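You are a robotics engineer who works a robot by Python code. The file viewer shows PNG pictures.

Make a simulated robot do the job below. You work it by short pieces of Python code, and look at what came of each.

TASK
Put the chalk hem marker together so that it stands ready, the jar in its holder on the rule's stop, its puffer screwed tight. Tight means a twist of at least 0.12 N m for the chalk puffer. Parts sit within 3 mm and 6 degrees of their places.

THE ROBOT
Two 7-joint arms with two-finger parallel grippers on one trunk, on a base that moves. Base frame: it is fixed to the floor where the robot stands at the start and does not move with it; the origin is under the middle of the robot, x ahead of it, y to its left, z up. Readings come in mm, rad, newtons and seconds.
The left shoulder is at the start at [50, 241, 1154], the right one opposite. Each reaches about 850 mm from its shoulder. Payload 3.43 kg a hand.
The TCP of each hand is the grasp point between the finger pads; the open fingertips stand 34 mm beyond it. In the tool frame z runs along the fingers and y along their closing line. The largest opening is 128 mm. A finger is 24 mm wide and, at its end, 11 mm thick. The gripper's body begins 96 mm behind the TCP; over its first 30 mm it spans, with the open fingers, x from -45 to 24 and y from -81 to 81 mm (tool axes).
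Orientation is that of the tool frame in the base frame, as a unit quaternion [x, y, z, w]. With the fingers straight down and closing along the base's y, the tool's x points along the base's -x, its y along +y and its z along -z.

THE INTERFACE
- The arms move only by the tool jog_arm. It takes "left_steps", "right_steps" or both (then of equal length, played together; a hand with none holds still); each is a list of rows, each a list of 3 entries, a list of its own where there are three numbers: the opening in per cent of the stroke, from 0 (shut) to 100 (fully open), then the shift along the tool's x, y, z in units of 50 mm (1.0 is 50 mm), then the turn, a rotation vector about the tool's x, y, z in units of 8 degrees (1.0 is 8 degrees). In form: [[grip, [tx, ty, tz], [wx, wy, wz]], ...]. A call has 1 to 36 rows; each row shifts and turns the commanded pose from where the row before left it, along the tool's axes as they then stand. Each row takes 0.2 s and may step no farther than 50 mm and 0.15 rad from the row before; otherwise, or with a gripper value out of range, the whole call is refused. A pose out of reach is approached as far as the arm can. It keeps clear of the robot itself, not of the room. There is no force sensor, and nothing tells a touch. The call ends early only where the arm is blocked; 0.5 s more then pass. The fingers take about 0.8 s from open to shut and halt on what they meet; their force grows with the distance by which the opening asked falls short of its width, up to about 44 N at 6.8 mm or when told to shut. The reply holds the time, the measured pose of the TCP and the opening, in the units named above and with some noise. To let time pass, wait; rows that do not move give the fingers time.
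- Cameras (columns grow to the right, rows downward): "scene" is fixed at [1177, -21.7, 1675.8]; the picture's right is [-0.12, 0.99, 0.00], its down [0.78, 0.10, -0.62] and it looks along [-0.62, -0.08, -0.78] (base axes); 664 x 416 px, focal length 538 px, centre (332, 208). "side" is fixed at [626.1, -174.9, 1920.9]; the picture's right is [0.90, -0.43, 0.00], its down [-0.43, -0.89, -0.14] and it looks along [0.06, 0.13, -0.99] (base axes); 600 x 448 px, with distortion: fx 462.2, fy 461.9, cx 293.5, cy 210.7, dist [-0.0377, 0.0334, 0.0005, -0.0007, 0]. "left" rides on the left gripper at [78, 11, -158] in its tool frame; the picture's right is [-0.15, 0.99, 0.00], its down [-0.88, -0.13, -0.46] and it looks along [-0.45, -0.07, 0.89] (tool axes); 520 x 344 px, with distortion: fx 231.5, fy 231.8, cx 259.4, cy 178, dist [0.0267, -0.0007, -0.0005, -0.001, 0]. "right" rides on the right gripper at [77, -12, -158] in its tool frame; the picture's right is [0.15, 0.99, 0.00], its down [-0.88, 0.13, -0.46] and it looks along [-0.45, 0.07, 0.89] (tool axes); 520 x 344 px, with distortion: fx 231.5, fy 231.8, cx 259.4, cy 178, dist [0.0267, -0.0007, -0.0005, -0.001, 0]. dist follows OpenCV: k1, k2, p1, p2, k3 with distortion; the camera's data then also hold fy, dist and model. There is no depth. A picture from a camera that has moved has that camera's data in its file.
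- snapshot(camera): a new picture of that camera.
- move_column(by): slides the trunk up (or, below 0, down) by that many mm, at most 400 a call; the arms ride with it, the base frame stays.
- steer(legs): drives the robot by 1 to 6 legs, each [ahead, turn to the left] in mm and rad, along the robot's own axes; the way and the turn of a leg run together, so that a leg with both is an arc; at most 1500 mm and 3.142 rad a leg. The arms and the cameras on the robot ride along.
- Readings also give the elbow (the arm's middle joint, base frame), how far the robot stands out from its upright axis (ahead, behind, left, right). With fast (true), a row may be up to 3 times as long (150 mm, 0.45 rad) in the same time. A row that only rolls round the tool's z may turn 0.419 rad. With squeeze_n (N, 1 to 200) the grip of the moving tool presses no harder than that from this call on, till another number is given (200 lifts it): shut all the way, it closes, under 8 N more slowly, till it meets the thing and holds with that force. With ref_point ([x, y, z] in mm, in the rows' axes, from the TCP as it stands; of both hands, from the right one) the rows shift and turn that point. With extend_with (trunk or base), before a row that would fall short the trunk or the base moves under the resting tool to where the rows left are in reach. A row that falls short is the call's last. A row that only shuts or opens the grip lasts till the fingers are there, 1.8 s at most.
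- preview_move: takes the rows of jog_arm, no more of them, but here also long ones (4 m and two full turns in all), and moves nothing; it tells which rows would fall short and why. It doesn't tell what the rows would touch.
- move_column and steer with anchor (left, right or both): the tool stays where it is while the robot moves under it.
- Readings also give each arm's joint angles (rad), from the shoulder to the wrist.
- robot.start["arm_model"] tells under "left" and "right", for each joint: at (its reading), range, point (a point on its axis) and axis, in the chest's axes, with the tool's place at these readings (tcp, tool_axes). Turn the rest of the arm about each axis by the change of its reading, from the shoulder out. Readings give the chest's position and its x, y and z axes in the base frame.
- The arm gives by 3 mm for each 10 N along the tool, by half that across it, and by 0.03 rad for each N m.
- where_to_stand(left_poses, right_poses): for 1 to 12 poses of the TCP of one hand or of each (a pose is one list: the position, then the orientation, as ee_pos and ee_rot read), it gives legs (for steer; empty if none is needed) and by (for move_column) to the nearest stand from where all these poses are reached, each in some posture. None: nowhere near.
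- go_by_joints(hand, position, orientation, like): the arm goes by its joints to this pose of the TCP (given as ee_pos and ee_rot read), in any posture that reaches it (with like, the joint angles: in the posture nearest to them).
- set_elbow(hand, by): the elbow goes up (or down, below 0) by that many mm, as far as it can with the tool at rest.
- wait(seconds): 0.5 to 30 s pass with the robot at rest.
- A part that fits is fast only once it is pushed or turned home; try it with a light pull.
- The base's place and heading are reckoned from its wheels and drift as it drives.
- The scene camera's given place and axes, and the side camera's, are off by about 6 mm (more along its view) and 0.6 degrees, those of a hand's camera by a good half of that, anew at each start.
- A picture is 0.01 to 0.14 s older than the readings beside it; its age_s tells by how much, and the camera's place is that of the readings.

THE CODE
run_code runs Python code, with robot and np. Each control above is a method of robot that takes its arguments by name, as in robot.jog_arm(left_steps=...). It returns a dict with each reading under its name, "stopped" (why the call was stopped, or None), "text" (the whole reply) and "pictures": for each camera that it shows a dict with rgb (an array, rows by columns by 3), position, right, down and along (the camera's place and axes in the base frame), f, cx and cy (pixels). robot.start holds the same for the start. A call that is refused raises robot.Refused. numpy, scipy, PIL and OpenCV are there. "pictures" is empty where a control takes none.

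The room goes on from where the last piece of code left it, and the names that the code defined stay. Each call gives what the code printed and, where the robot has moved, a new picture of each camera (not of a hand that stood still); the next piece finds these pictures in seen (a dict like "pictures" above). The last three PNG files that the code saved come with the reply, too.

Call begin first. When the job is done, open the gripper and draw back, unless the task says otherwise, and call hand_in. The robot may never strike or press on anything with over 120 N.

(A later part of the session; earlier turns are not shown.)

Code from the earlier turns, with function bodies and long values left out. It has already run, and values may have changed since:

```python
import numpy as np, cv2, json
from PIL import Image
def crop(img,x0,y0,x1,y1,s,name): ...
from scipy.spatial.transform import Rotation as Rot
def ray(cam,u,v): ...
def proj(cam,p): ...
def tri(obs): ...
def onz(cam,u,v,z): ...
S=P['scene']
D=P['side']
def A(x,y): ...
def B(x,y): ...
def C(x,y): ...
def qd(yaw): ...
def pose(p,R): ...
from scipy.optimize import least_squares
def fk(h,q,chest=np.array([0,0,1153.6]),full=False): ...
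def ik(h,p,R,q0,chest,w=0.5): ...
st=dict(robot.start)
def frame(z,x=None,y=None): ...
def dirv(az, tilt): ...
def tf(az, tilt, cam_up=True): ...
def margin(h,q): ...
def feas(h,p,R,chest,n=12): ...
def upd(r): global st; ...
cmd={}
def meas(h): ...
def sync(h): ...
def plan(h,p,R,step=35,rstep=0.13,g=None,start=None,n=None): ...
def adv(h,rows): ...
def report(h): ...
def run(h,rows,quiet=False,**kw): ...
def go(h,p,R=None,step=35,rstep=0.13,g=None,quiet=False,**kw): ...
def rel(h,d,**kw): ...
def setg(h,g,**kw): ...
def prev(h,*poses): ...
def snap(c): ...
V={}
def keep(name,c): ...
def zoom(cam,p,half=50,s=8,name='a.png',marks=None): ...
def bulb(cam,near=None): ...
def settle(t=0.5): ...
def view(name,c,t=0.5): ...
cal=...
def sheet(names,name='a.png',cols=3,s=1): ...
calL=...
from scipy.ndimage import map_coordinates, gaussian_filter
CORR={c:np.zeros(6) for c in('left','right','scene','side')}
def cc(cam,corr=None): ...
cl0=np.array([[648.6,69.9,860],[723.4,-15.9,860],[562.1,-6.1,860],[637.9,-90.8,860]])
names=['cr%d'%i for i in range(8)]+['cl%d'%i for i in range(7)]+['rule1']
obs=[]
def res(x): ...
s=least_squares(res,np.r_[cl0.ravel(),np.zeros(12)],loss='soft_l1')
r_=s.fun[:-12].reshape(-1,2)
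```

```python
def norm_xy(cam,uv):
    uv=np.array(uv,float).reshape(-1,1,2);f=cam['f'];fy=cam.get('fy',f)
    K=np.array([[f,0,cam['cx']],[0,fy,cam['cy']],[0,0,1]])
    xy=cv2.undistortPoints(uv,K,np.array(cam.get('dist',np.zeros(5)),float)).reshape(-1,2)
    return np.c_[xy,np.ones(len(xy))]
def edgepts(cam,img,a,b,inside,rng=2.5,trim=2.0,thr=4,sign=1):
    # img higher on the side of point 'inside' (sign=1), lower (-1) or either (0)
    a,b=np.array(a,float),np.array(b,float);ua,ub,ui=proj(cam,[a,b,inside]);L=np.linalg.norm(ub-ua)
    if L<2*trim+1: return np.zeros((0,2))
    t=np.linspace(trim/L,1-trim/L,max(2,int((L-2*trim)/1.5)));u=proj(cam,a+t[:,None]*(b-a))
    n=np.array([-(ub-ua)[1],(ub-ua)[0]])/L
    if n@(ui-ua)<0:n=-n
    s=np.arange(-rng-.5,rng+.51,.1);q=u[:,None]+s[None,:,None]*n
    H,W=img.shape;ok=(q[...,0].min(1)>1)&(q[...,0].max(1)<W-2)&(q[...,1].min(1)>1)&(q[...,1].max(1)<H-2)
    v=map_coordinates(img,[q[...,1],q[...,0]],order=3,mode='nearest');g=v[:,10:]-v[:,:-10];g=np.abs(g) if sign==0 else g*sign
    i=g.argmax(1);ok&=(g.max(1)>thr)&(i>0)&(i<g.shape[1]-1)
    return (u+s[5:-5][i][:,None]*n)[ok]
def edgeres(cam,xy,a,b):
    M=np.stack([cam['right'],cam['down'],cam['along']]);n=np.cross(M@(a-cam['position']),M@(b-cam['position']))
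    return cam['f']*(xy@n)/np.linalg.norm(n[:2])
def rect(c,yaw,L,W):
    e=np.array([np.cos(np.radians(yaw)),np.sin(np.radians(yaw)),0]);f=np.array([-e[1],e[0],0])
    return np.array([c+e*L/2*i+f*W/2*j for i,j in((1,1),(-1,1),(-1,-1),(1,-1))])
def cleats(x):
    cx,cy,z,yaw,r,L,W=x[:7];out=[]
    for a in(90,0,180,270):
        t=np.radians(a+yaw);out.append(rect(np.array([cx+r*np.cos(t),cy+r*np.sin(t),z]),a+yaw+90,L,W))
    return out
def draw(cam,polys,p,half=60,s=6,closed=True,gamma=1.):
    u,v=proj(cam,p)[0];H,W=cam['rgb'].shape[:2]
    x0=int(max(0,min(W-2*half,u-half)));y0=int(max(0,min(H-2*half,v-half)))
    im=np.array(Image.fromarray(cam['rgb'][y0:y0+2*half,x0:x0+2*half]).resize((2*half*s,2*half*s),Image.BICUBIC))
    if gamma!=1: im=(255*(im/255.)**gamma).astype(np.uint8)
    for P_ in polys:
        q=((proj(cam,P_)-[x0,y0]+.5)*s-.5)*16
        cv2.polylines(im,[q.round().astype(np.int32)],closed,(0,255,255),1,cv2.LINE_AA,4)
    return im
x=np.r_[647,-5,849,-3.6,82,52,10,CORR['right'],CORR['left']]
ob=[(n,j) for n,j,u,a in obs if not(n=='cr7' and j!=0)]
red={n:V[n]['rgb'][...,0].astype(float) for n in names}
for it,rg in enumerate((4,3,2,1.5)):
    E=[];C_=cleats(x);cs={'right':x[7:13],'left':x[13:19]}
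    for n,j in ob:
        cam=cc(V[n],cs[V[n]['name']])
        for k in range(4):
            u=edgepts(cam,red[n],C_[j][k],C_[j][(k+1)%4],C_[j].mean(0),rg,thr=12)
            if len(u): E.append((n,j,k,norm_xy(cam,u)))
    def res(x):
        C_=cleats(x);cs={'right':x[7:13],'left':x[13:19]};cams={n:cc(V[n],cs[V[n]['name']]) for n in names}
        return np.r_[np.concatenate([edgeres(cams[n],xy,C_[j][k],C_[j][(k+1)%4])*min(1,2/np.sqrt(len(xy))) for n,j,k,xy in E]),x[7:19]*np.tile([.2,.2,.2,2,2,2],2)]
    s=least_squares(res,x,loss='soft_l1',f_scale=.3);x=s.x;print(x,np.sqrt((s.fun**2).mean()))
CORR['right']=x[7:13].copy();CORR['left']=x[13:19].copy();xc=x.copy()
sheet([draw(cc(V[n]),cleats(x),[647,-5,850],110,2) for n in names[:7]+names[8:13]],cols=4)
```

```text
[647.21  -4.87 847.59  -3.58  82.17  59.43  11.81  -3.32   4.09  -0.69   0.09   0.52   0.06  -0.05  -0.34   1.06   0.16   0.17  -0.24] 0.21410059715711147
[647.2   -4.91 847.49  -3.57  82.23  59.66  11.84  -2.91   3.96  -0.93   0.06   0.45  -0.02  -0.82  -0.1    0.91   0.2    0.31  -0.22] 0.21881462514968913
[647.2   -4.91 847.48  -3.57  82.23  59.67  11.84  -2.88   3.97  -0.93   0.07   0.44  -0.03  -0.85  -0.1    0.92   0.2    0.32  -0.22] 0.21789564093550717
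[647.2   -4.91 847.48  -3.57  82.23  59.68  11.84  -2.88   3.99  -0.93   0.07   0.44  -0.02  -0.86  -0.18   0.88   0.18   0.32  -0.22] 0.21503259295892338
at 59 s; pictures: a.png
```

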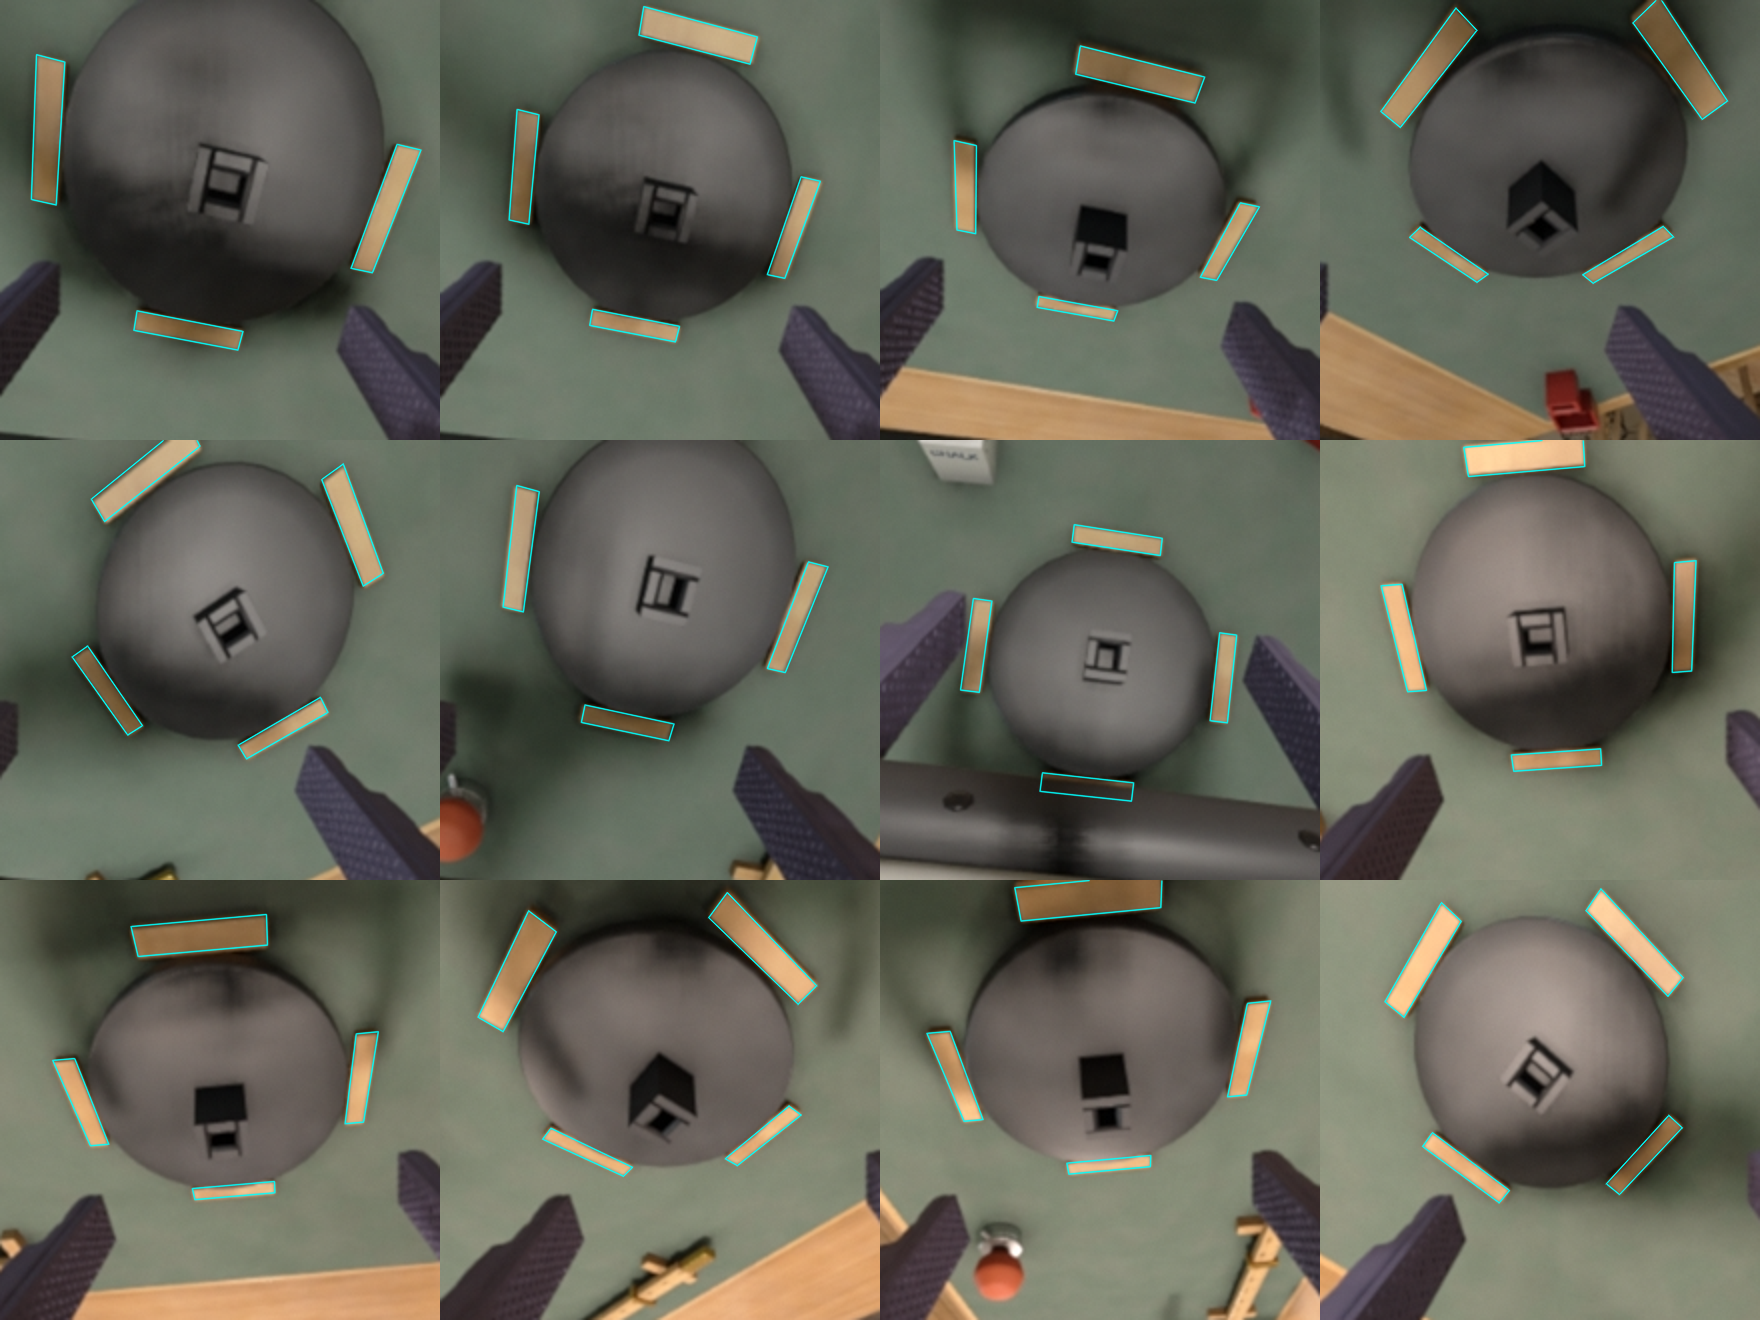

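```python
def ortho(cam,o,e1,e2,w,h,s=10,grid=5,gamma=1.,label=None,gain=1.):
    # picture right=e1, up=e2, centred on o; w,h in mm
    o,e1,e2=[np.array(a,float) for a in(o,e1,e2)]
    a=(np.arange(int(w*s))+.5)/s-w/2;b=h/2-(np.arange(int(h*s))+.5)/s
    Pp=o+a[None,:,None]*e1+b[:,None,None]*e2
    uv=proj(cam,Pp.reshape(-1,3)).reshape(len(b),len(a),2).astype(np.float32)
    im=cv2.remap(cam['rgb'],uv[...,0],uv[...,1],cv2.INTER_CUBIC)
    im=np.clip(255*gain*(im/255.)**gamma,0,255).astype(np.uint8)
    if grid:
        for i in np.arange(-(w//2//grid)*grid,w/2,grid):
            for j in np.arange(-(h//2//grid)*grid,h/2,grid):
                cv2.drawMarker(im,(int((i+w/2)*s),int((h/2-j)*s)),(255,255,0) if (i==0 or j==0) else (0,255,255),cv2.MARKER_CROSS,5,1)
    if label: cv2.putText(im,label,(4,16),0,.55,(255,255,255),1)
    return im
def ax(yaw): t=np.radians(yaw);return np.array([np.cos(t),np.sin(t),0]),np.array([-np.sin(t),np.cos(t),0])
ex,ey=ax(-3.57);ez=np.array([0,0,1.])
sheet([ortho(cc(V[n]),[647.2,-4.9,886],ex,ey,44,44,10,gamma=.7,label=n) for n in ['cr0','cr1','cr2','cr3','cr5','cr6','cl0','cl1','cl2','cl3','cl5','cl6']],cols=4)
sheet([ortho(cc(V[n]),[768,-220,865],ey,-ex,240,50,7,grid=10,label=n) for n in ['rule1','rule2','cl6','cr3','cr1']],'b.png',cols=1)
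```

```text
at 59 s; pictures: a.png, b.png
```

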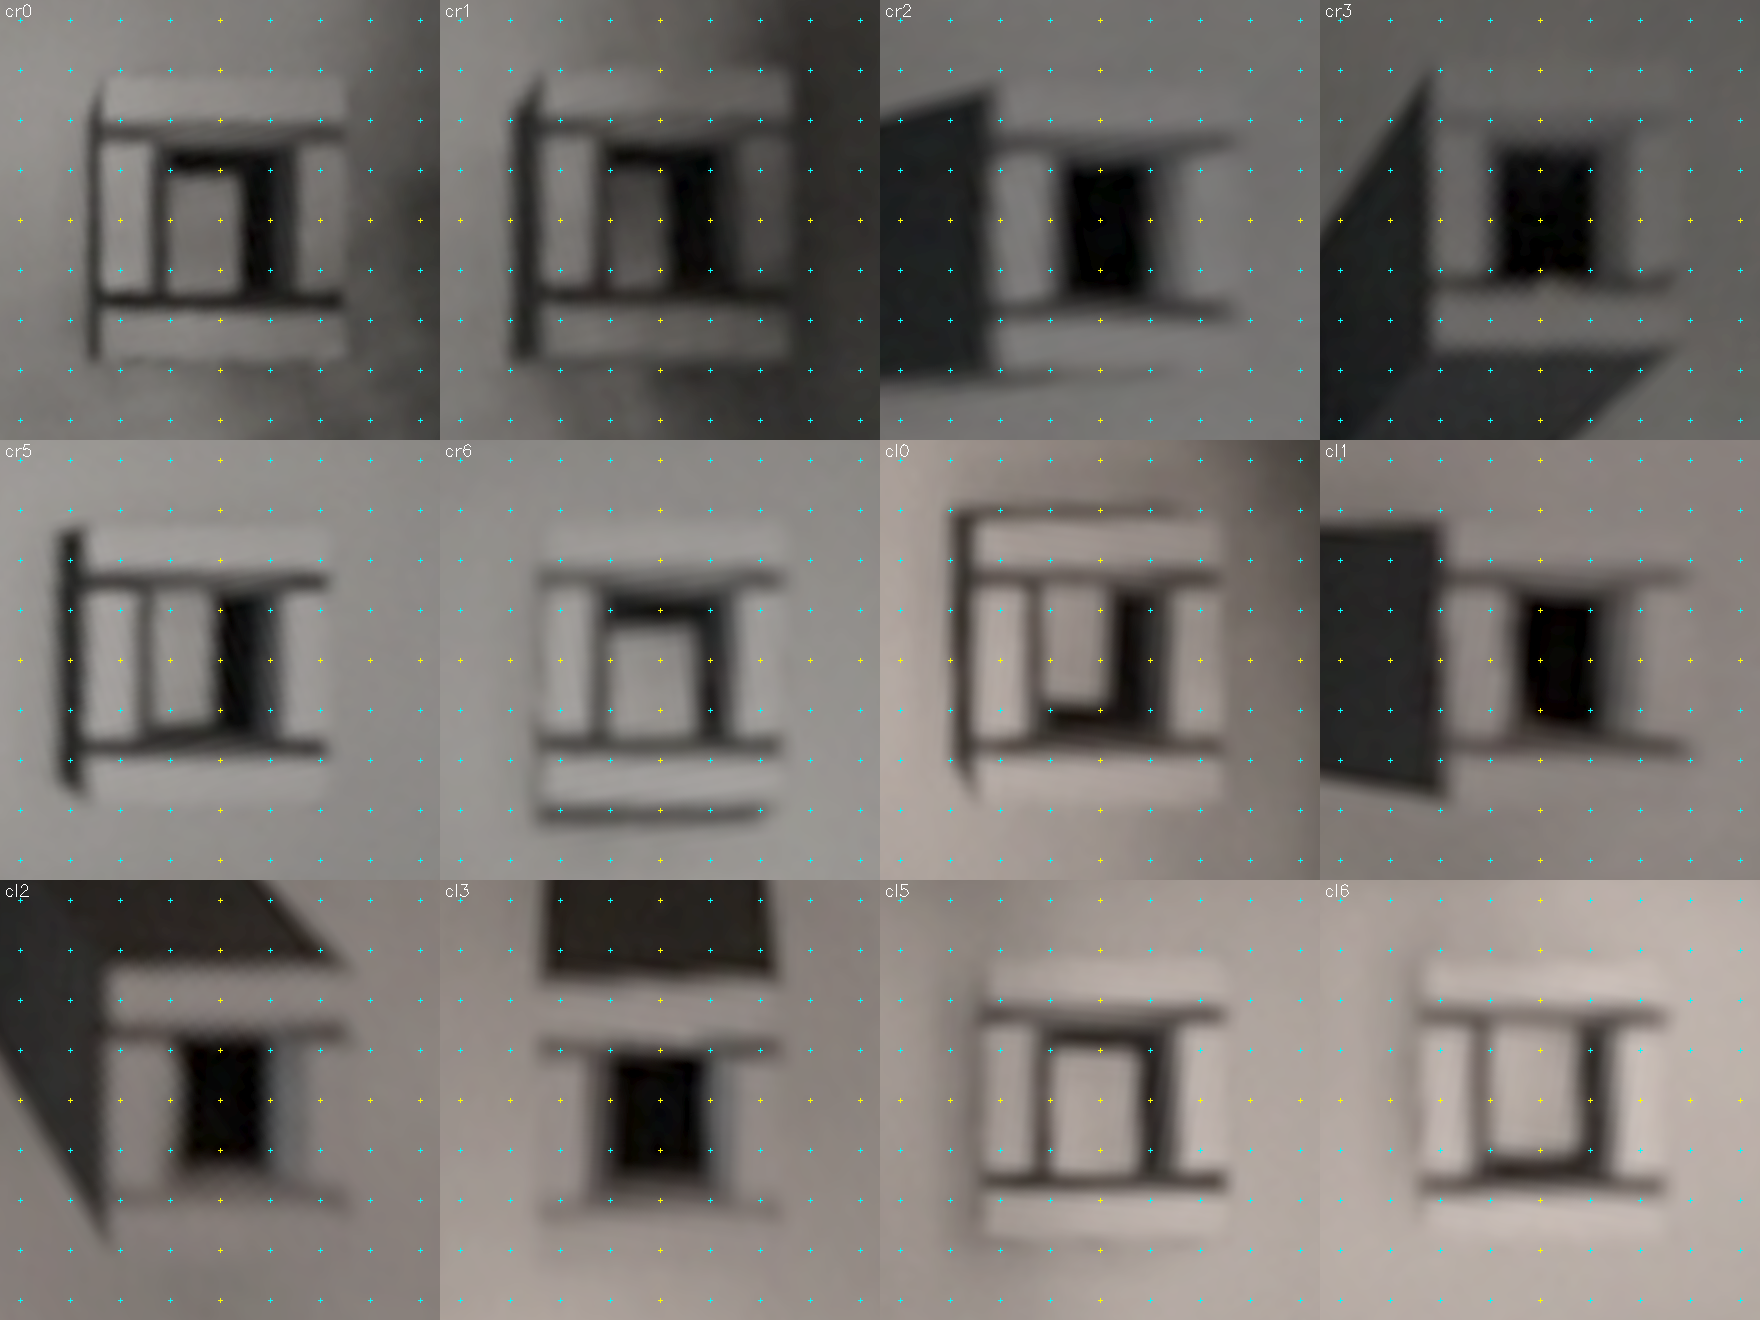

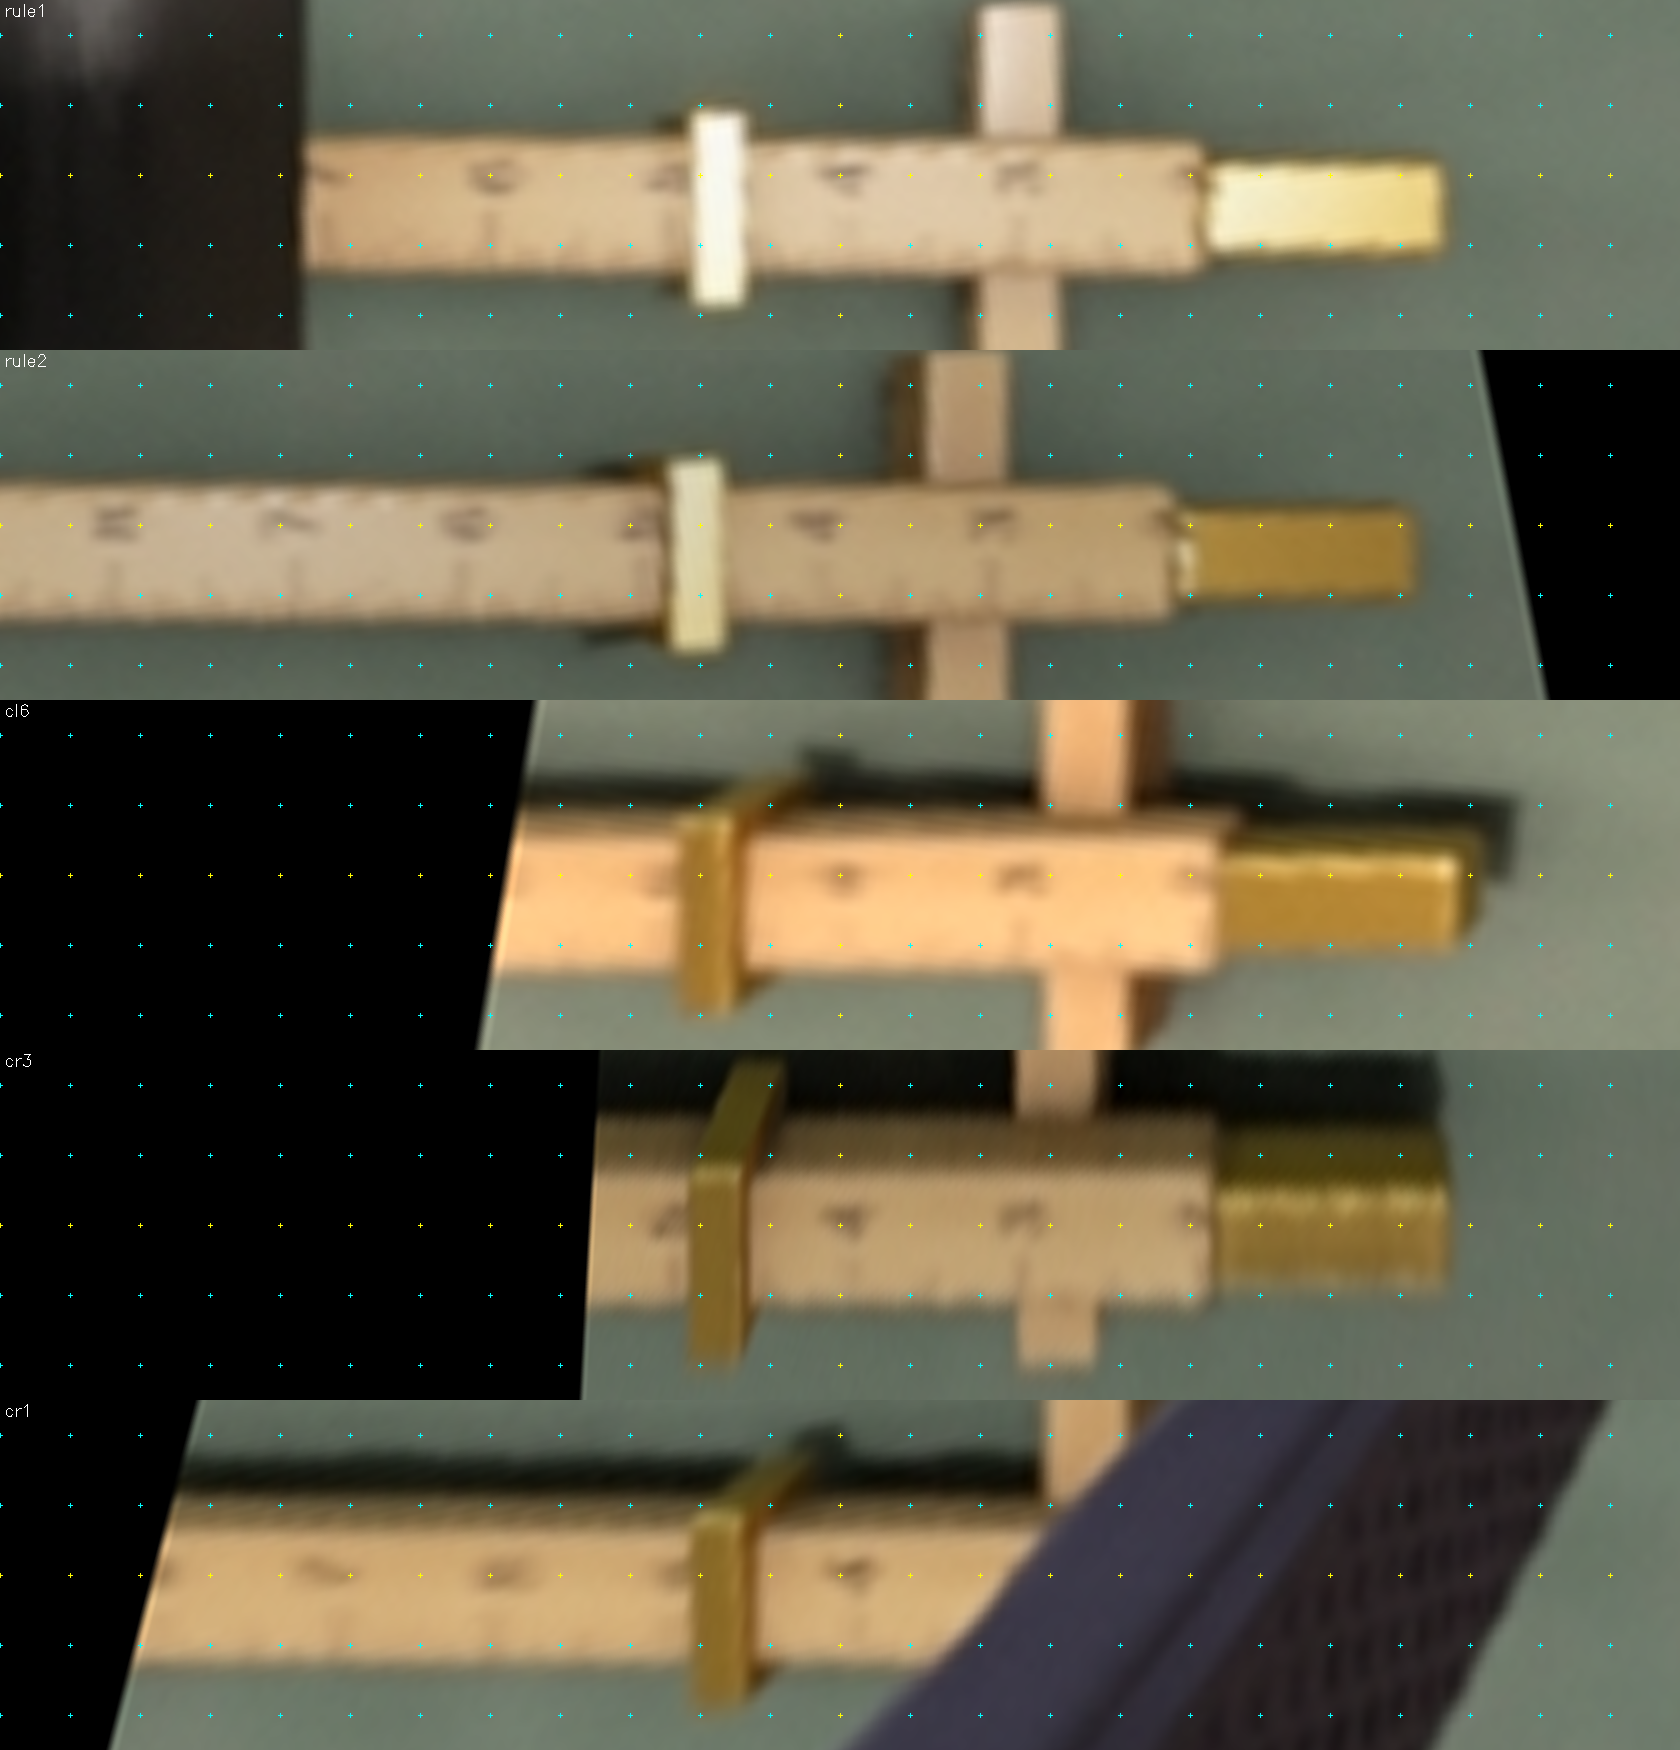

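```python
view('rule3','right');report('right')
for n in('rule1','rule2','rule3'):
    c=V[n];p,R=c['tcp'];print(n,c['position'],c['along'],R.inv().apply(c['position']-p),R.inv().apply(c['along'])*100,c['age_s'])
for n in('cr1','cr2','cr3','cr6'):
    c=V[n];p,R=c['tcp'];print(n,R.inv().apply(c['position']-p),R.inv().apply(c['along'])*100,c['age_s'])
go('right',[765,-290,935],tf(86.4,30,True),quiet=True);view('rule4','right');report('right')
go('right',[760,-420,945],tf(86.4,30,True),quiet=True);view('rule5','right');report('right')
sheet([ortho(cc(V[n]),[768,-220,865],ey,-ex,480,50,4,grid=10,label=n) for n in ['rule1','rule2','rule3','rule4','rule5','cl0','cr2']],'b.png',cols=1)
```

```text
right p [ 759.3 -339.9  961.4] err [-0.7  0.1  1.4] rerr deg [ 0.1  -0.08  0.2 ] w 128.0 q [ 1.53  0.8  -1.41  0.87 -1.16  1.58 -1.43] chest z 1148.7
rule1 [ 752.4 -250.1 1135.3] [ 0.07  0.05 -1.  ] [  77.77  -11.85 -156.6 ] [-44.83   6.67  89.13] 0.05
rule2 [ 746.  -351.4 1136.5] [ 0.07  0.05 -1.  ] [  75.78  -12.22 -157.56] [-45.19   6.77  88.95] 0.024
rule3 [ 746.  -351.6 1136.5] [ 0.07  0.05 -1.  ] [  76.96  -12.28 -157.8 ] [-45.18   6.77  88.96] 0.044
cr1 [  78.08  -10.88 -159.68] [-45.     6.77  89.05] 0.037
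cr2 [  77.88  -13.64 -157.85] [-45.1    6.65  89.  ] 0.045
cr3 [  76.8   -12.39 -158.2 ] [-45.     6.59  89.06] 0.021
cr6 [  75.74  -11.35 -158.23] [-45.06   6.57  89.03] 0.042
right p [ 765.  -290.6  934.8] err [ 0.  -0.6 -0.2] rerr deg [ 0.07 -0.18  0.2 ] w 128.0 q [ 1.48  0.77 -1.41  0.96 -1.17  1.48 -1.35] chest z 1148.7
right p [ 761.9 -421.6  944.5] err [ 1.9 -1.6 -0.5] rerr deg [ 0.02 -0.08  0.14] w 128.0 q [ 1.54  0.66 -1.4   0.31 -1.21  1.74 -1.82] chest z 1148.7
at 63 s; pictures: scene, right, side, b.png
```

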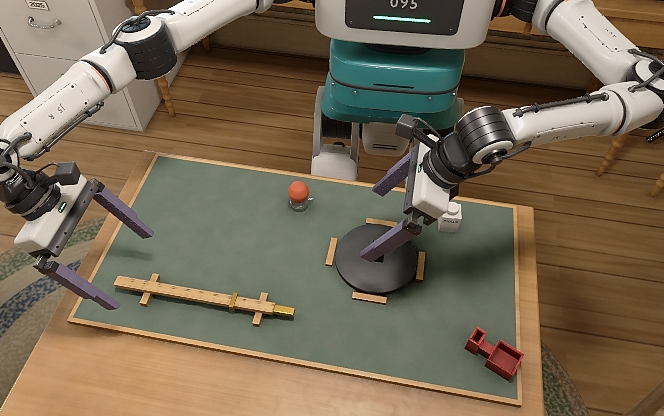

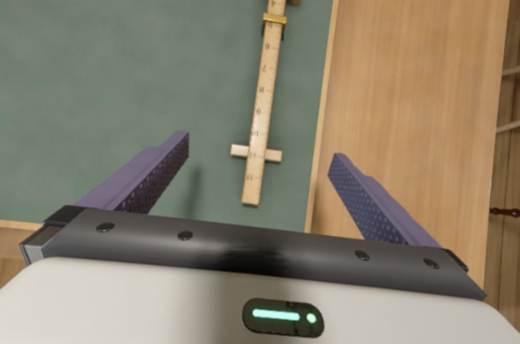

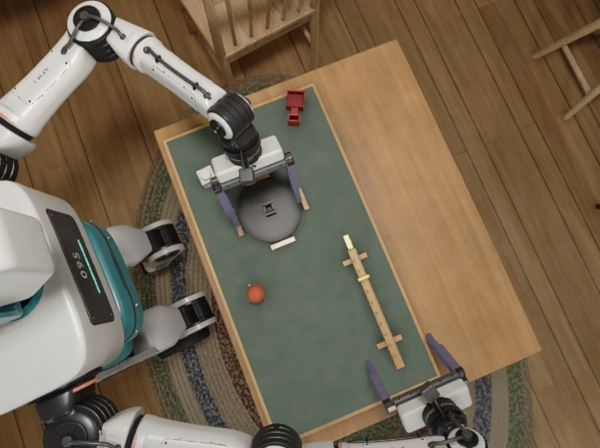

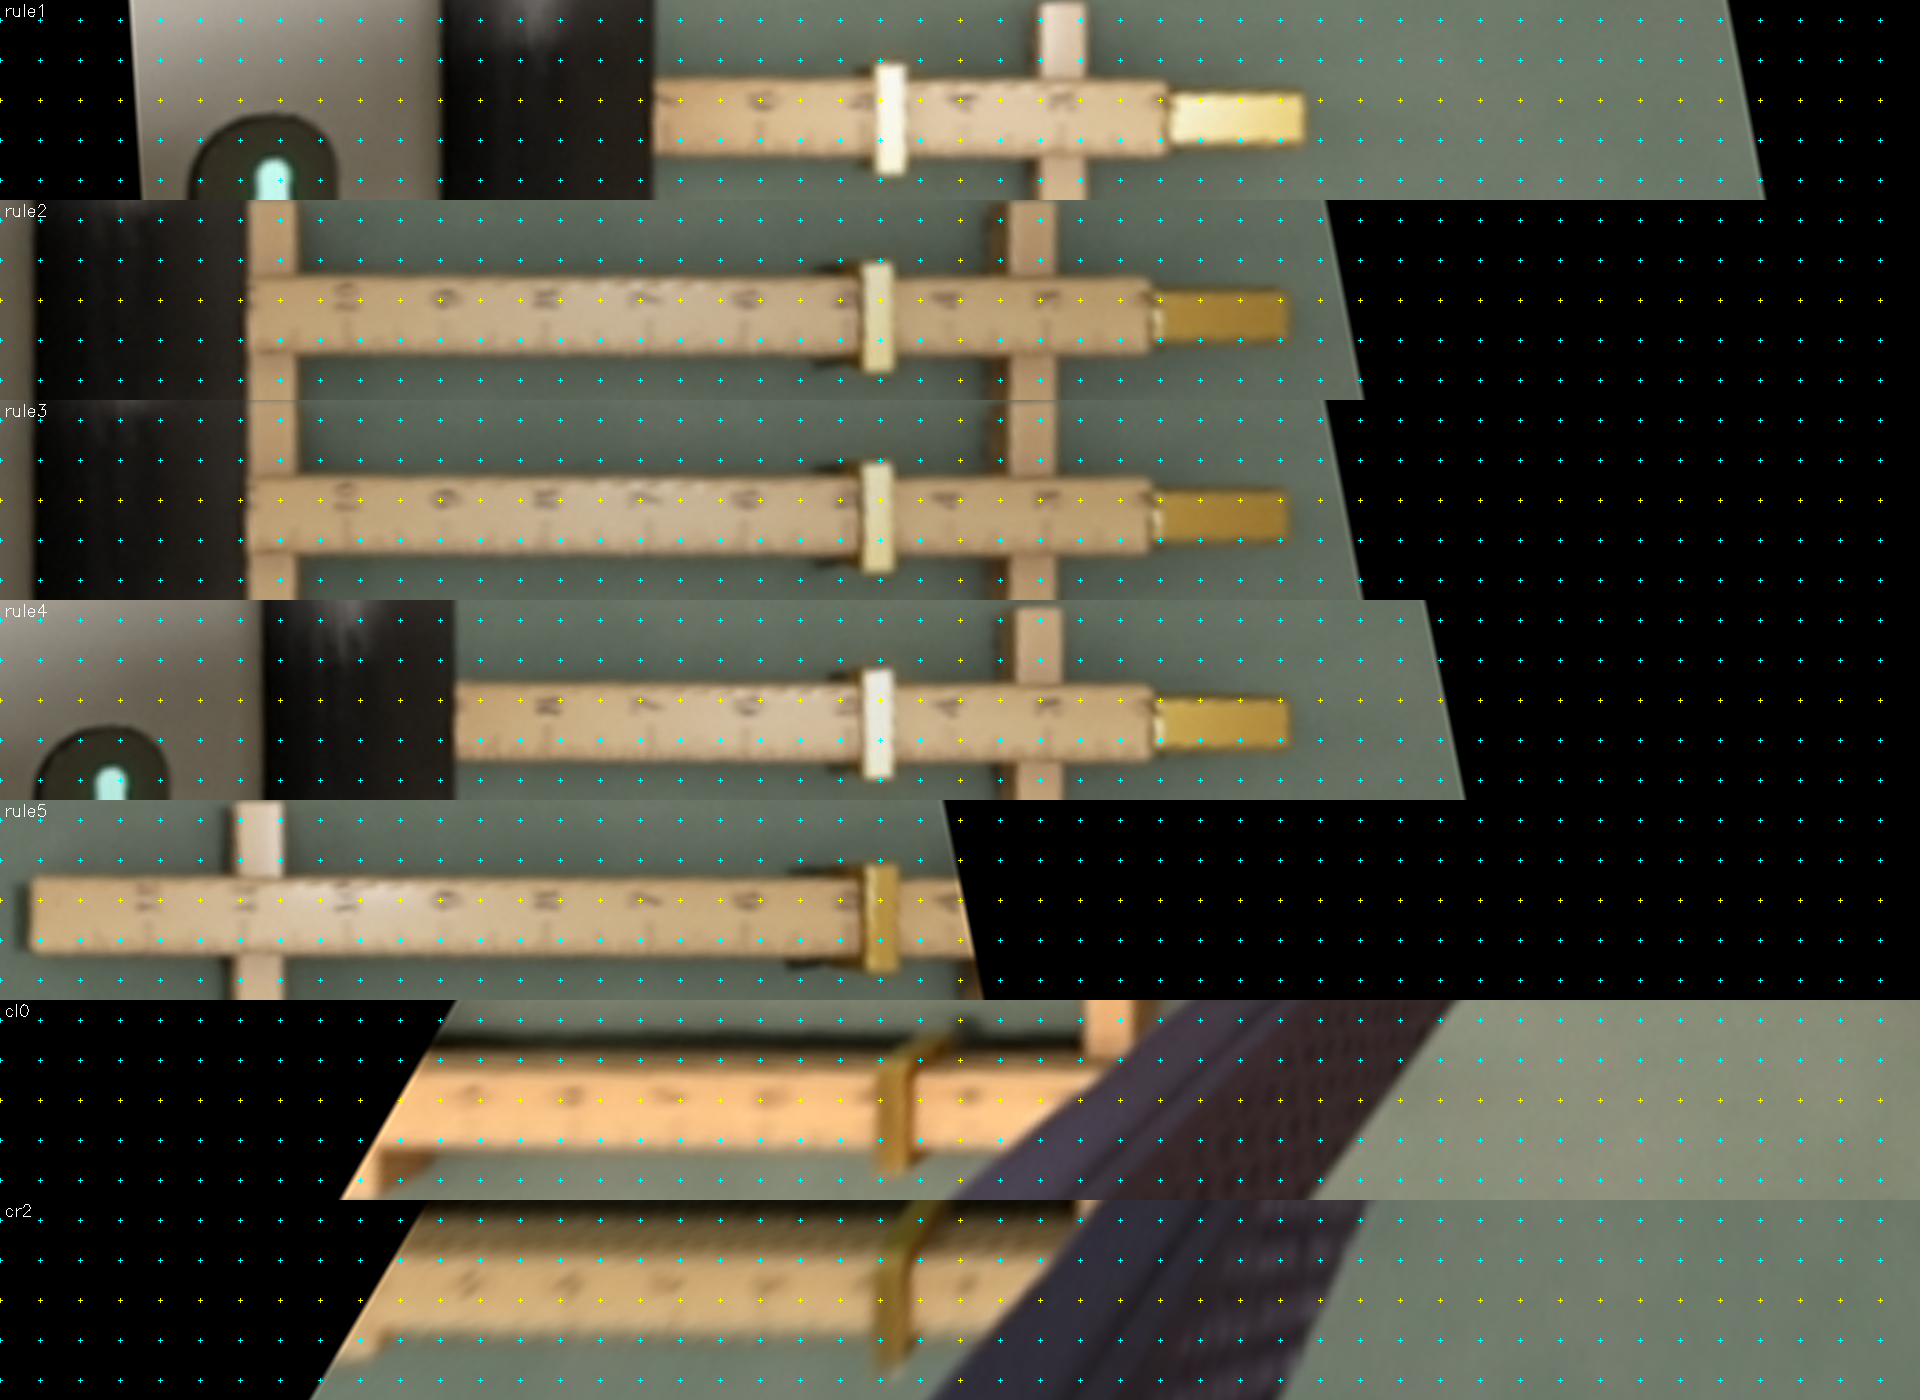

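```python
OFF={}
for h in('left','right'):
    L=[];Q=[]
    for n,c in V.items():
        if c.get('name')==h and 'tcp' in c:
            p,R=c['tcp'];L.append(R.inv().apply(c['position']-p));Q.append(R.inv().as_matrix()@np.stack([c['right'],c['down'],c['along']],1))
    L=np.array(L);print(h,len(L),L.mean(0),L.std(0));OFF[h]=(L.mean(0),Rot.from_matrix(np.array(Q)).mean())
OFF['right']=(np.array([77.,-12,-158]),OFF['right'][1]);OFF['left']=(np.array([78.,11,-158]),OFF['left'][1])
def tcp_of(c):
    o,Rc=OFF[c['name']];R=Rot.from_matrix(np.stack([c['right'],c['down'],c['along']],1))*Rc.inv()
    return np.array(c['position'])-R.apply(o),R
for i,(p,R) in enumerate(cal): 
    a,b=tcp_of(V['cr%d'%(i+1)]);print(a-p,np.degrees((b*R.inv()).as_rotvec()),V['cr%d'%(i+1)]['tcp'][0]-p)
for i,(p,R) in enumerate(calL): 
    a,b=tcp_of(V['cl%d'%(i)]);print(a-p,np.degrees((b*R.inv()).as_rotvec()),V['cl%d'%(i)]['tcp'][0]-p)
c0=np.array([772.3,-220.3,0])
sheet([ortho(cc(V[n]),c0-9.5*ex+850*ez,ey,ez,200,50,8,grid=5,label=n) for n in ['cr3','cr2','cl4']]+[ortho(cc(V[n]),np.array([647.2,-4.9,850])-88.2*ex,ey,ez,200,50,8,grid=5,label=n) for n in ['cr2']],'b.png',cols=1)
```

```text
left 7 [  77.59   11.09 -157.29] [0.96 0.54 1.25]
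right 13 [  77.08  -11.99 -158.15] [1.09 0.71 0.86]
[-0.2   0.03  0.92] [-0.05  0.05 -0.18] [ 1.  -1.2 -0.7]
[-1.1  -0.65 -0.97] [ 0.08 -0.2  -0.29] [-0.4  1.1 -0.5]
[-0.98 -0.94 -0.35] [-0.24 -0.06 -0.03] [-1.3 -0.4 -0.5]
[ 1.15  0.16 -0.01] [ 0.02 -0.28  0.06] [ 1.5 -0.8 -0.4]
[ 0.11 -0.03 -0.61] [ 0.11 -0.2   0.27] [ 0.  -1.5  0.6]
[ 0.7  -1.8   0.55] [ 0.17 -0.2   0.14] [ 0.4 -0.6  1. ]
[ 0.43 -1.11  0.84] [-0.   -0.13  0.23] [0.4 1.3 1.4]
[ 1.54  1.21 -1.18] [-0.14  0.08  0.29] [ 0.2  0.6 -1.3]
[ 1.91 -1.11  0.41] [-0.07 -0.06  0.22] [ 1.2 -1.7  0.5]
[ 1.58 -1.15  0.02] [ 0.01 -0.04  0.08] [ 1.9 -1.9  0.5]
[ 1.19 -1.62 -0.2 ] [-0.44  0.07  0.16] [1.3 0.  0.8]
[-0.5  -0.57 -0.9 ] [-0.4   0.16  0.24] [-1.  -1.1  1.4]
[-0.46 -0.88 -1.56] [-0.    0.33  0.11] [-0.9  0.   0.3]
[ 0.23 -0.45  1.16] [-0.15  0.21 -0.01] [-0.2 -1.9  0.7]
at 63 s; pictures: b.png
```

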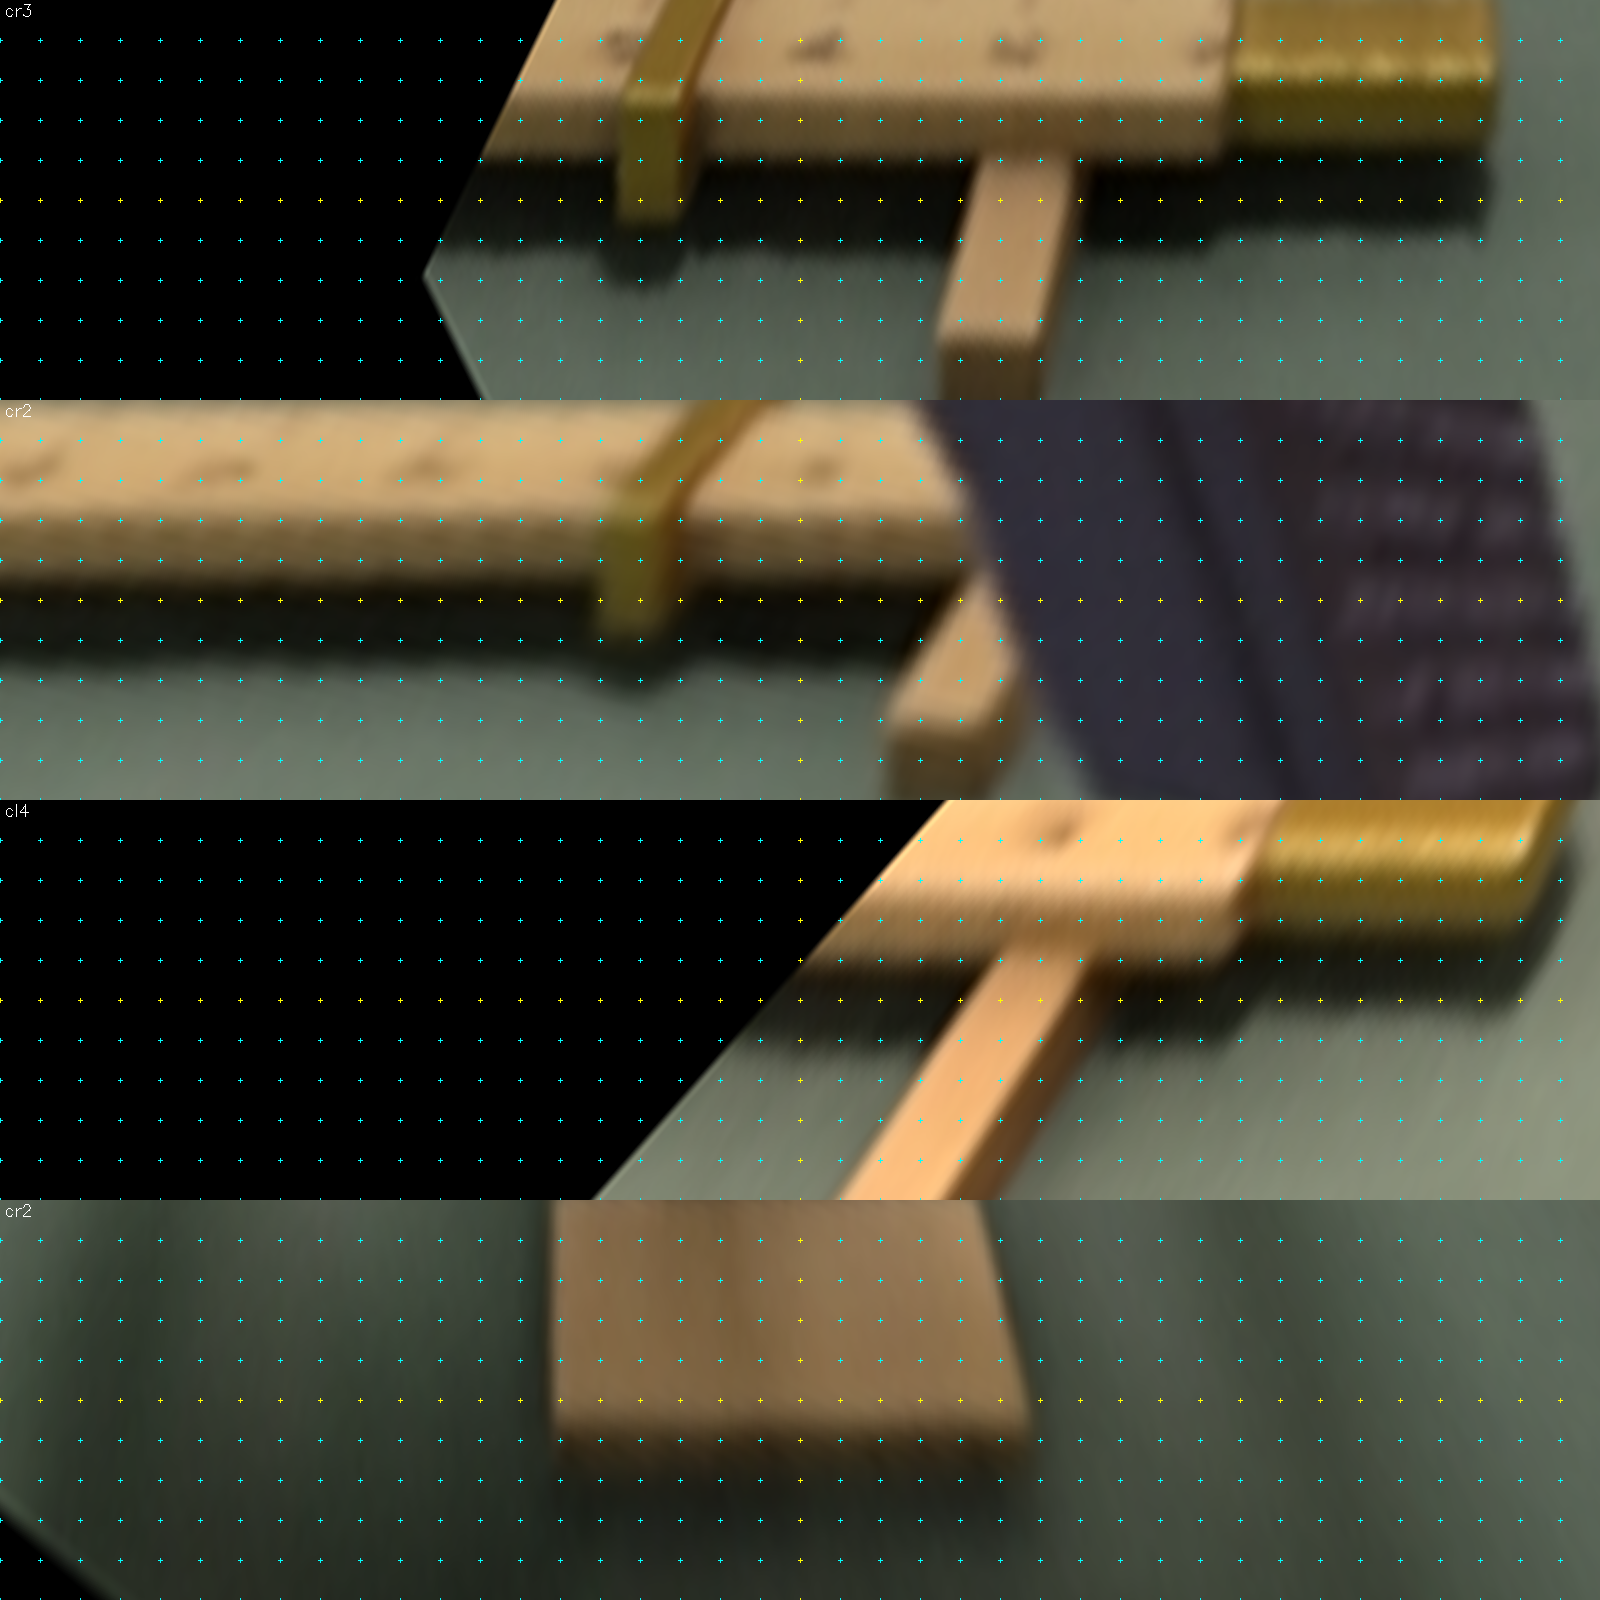

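```python
go('left',[650,150,1030],tf(-60,20,True),quiet=True)
go('left',[650,190,1030],tf(0,0,False),quiet=True)
Rg=tf(86.43,45,True)
cross=np.array([772.3,-220.3,858])-55*ey
pg=cross-17.5*ey+17.5*ez
print(pg)
prev('right',(pg+[0,0,50],Rg),(pg,Rg),(pg+[0,0,80],Rg))
go('right',pg+[0,-30,70],Rg,quiet=True)
go('right',pg+[0,0,35],Rg,g=42)
c=view('pg1','right');print(tcp_of(c)[0]-cmd['right'][0])
sheet([ortho(cc(c),[772.3,-220.3,862],ey,-ex,300,80,5,grid=5)],cols=1)
```

```text
[ 767.79 -292.66  875.5 ]
every row is in reach
right p [ 768.5 -293.   912. ] err [ 0.7 -0.3  1.5] rerr deg [-0.   -0.24  0.14] w 53.6 q [ 1.32  0.73 -1.26  0.74 -1.02  1.51 -1.57] chest z 1148.5
[ 0.93 -0.45  2.03]
at 71 s; pictures: scene, right, left, side, a.png
```

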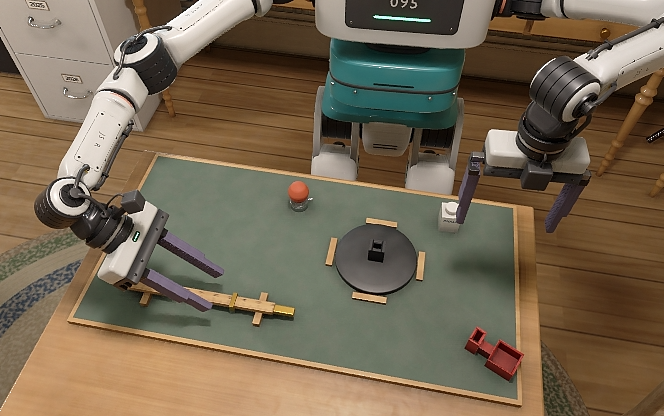

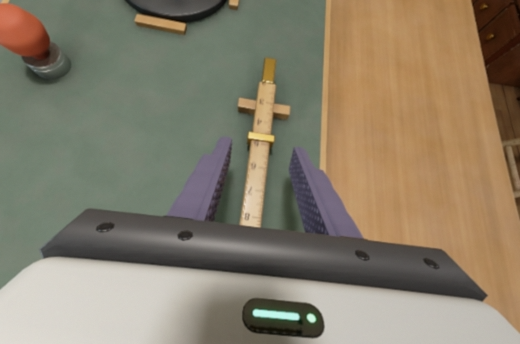

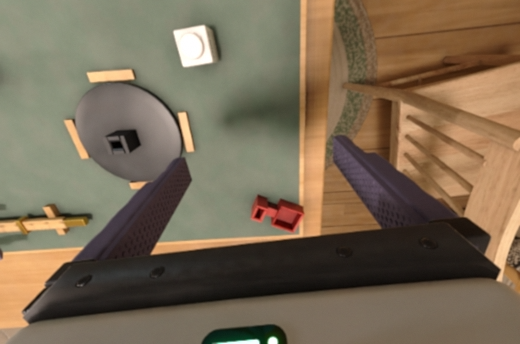

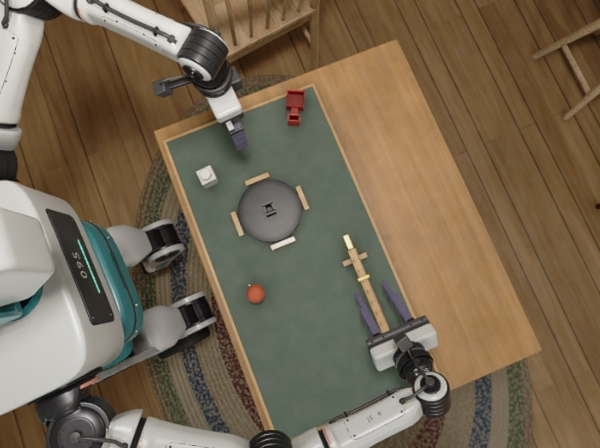

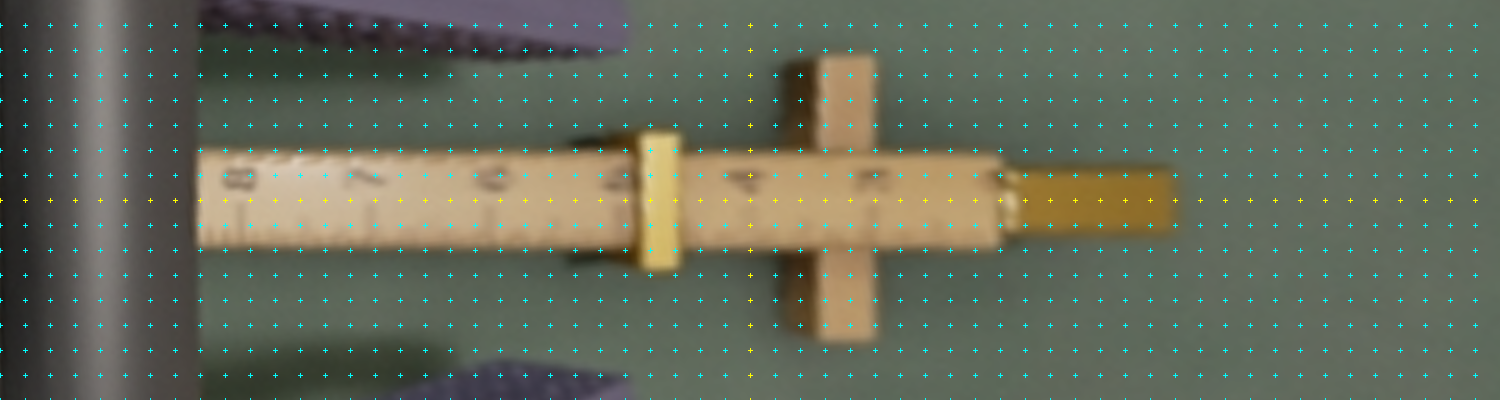

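```python
go('right',pg+[-0.8,0,-0.5],Rg,step=12)
c=view('pg2','right');print(tcp_of(c)[0]-pg)
setg('right',0,squeeze_n=200)
c=view('pg3','right');print(tcp_of(c)[0]-pg)
rel('right',[0,0,40],step=12)
c=view('pg4','right');print(tcp_of(c)[0]-pg)
sheet(['pg2','pg3','pg4'],cols=3)
```

```text
right p [ 767.6 -292.2  875.3] err [0.6 0.5 0.3] rerr deg [-0.08 -0.23  0.32] w 53.6 q [ 1.26  0.7  -1.25  0.69 -1.02  1.48 -1.64] chest z 1148.5
[ 0.86 -0.27  1.18]
right p [ 767.6 -292.4  875.5] err [0.6 0.3 0.5] rerr deg [-0.18 -0.12  0.27] w 19.0 q [ 1.26  0.7  -1.25  0.69 -1.02  1.48 -1.64] chest z 1148.5
[ 0.94 -0.33  1.27]
right p [ 769.1 -292.1  914.8] err [ 2.1  0.6 -0.2] rerr deg [-0.18 -0.12  0.27] w 19.0 q [ 1.33  0.74 -1.28  0.75 -1.    1.5  -1.57] chest z 1150.7
[ 0.99  0.04 39.16]
at 75 s; pictures: scene, right, side, a.png
```

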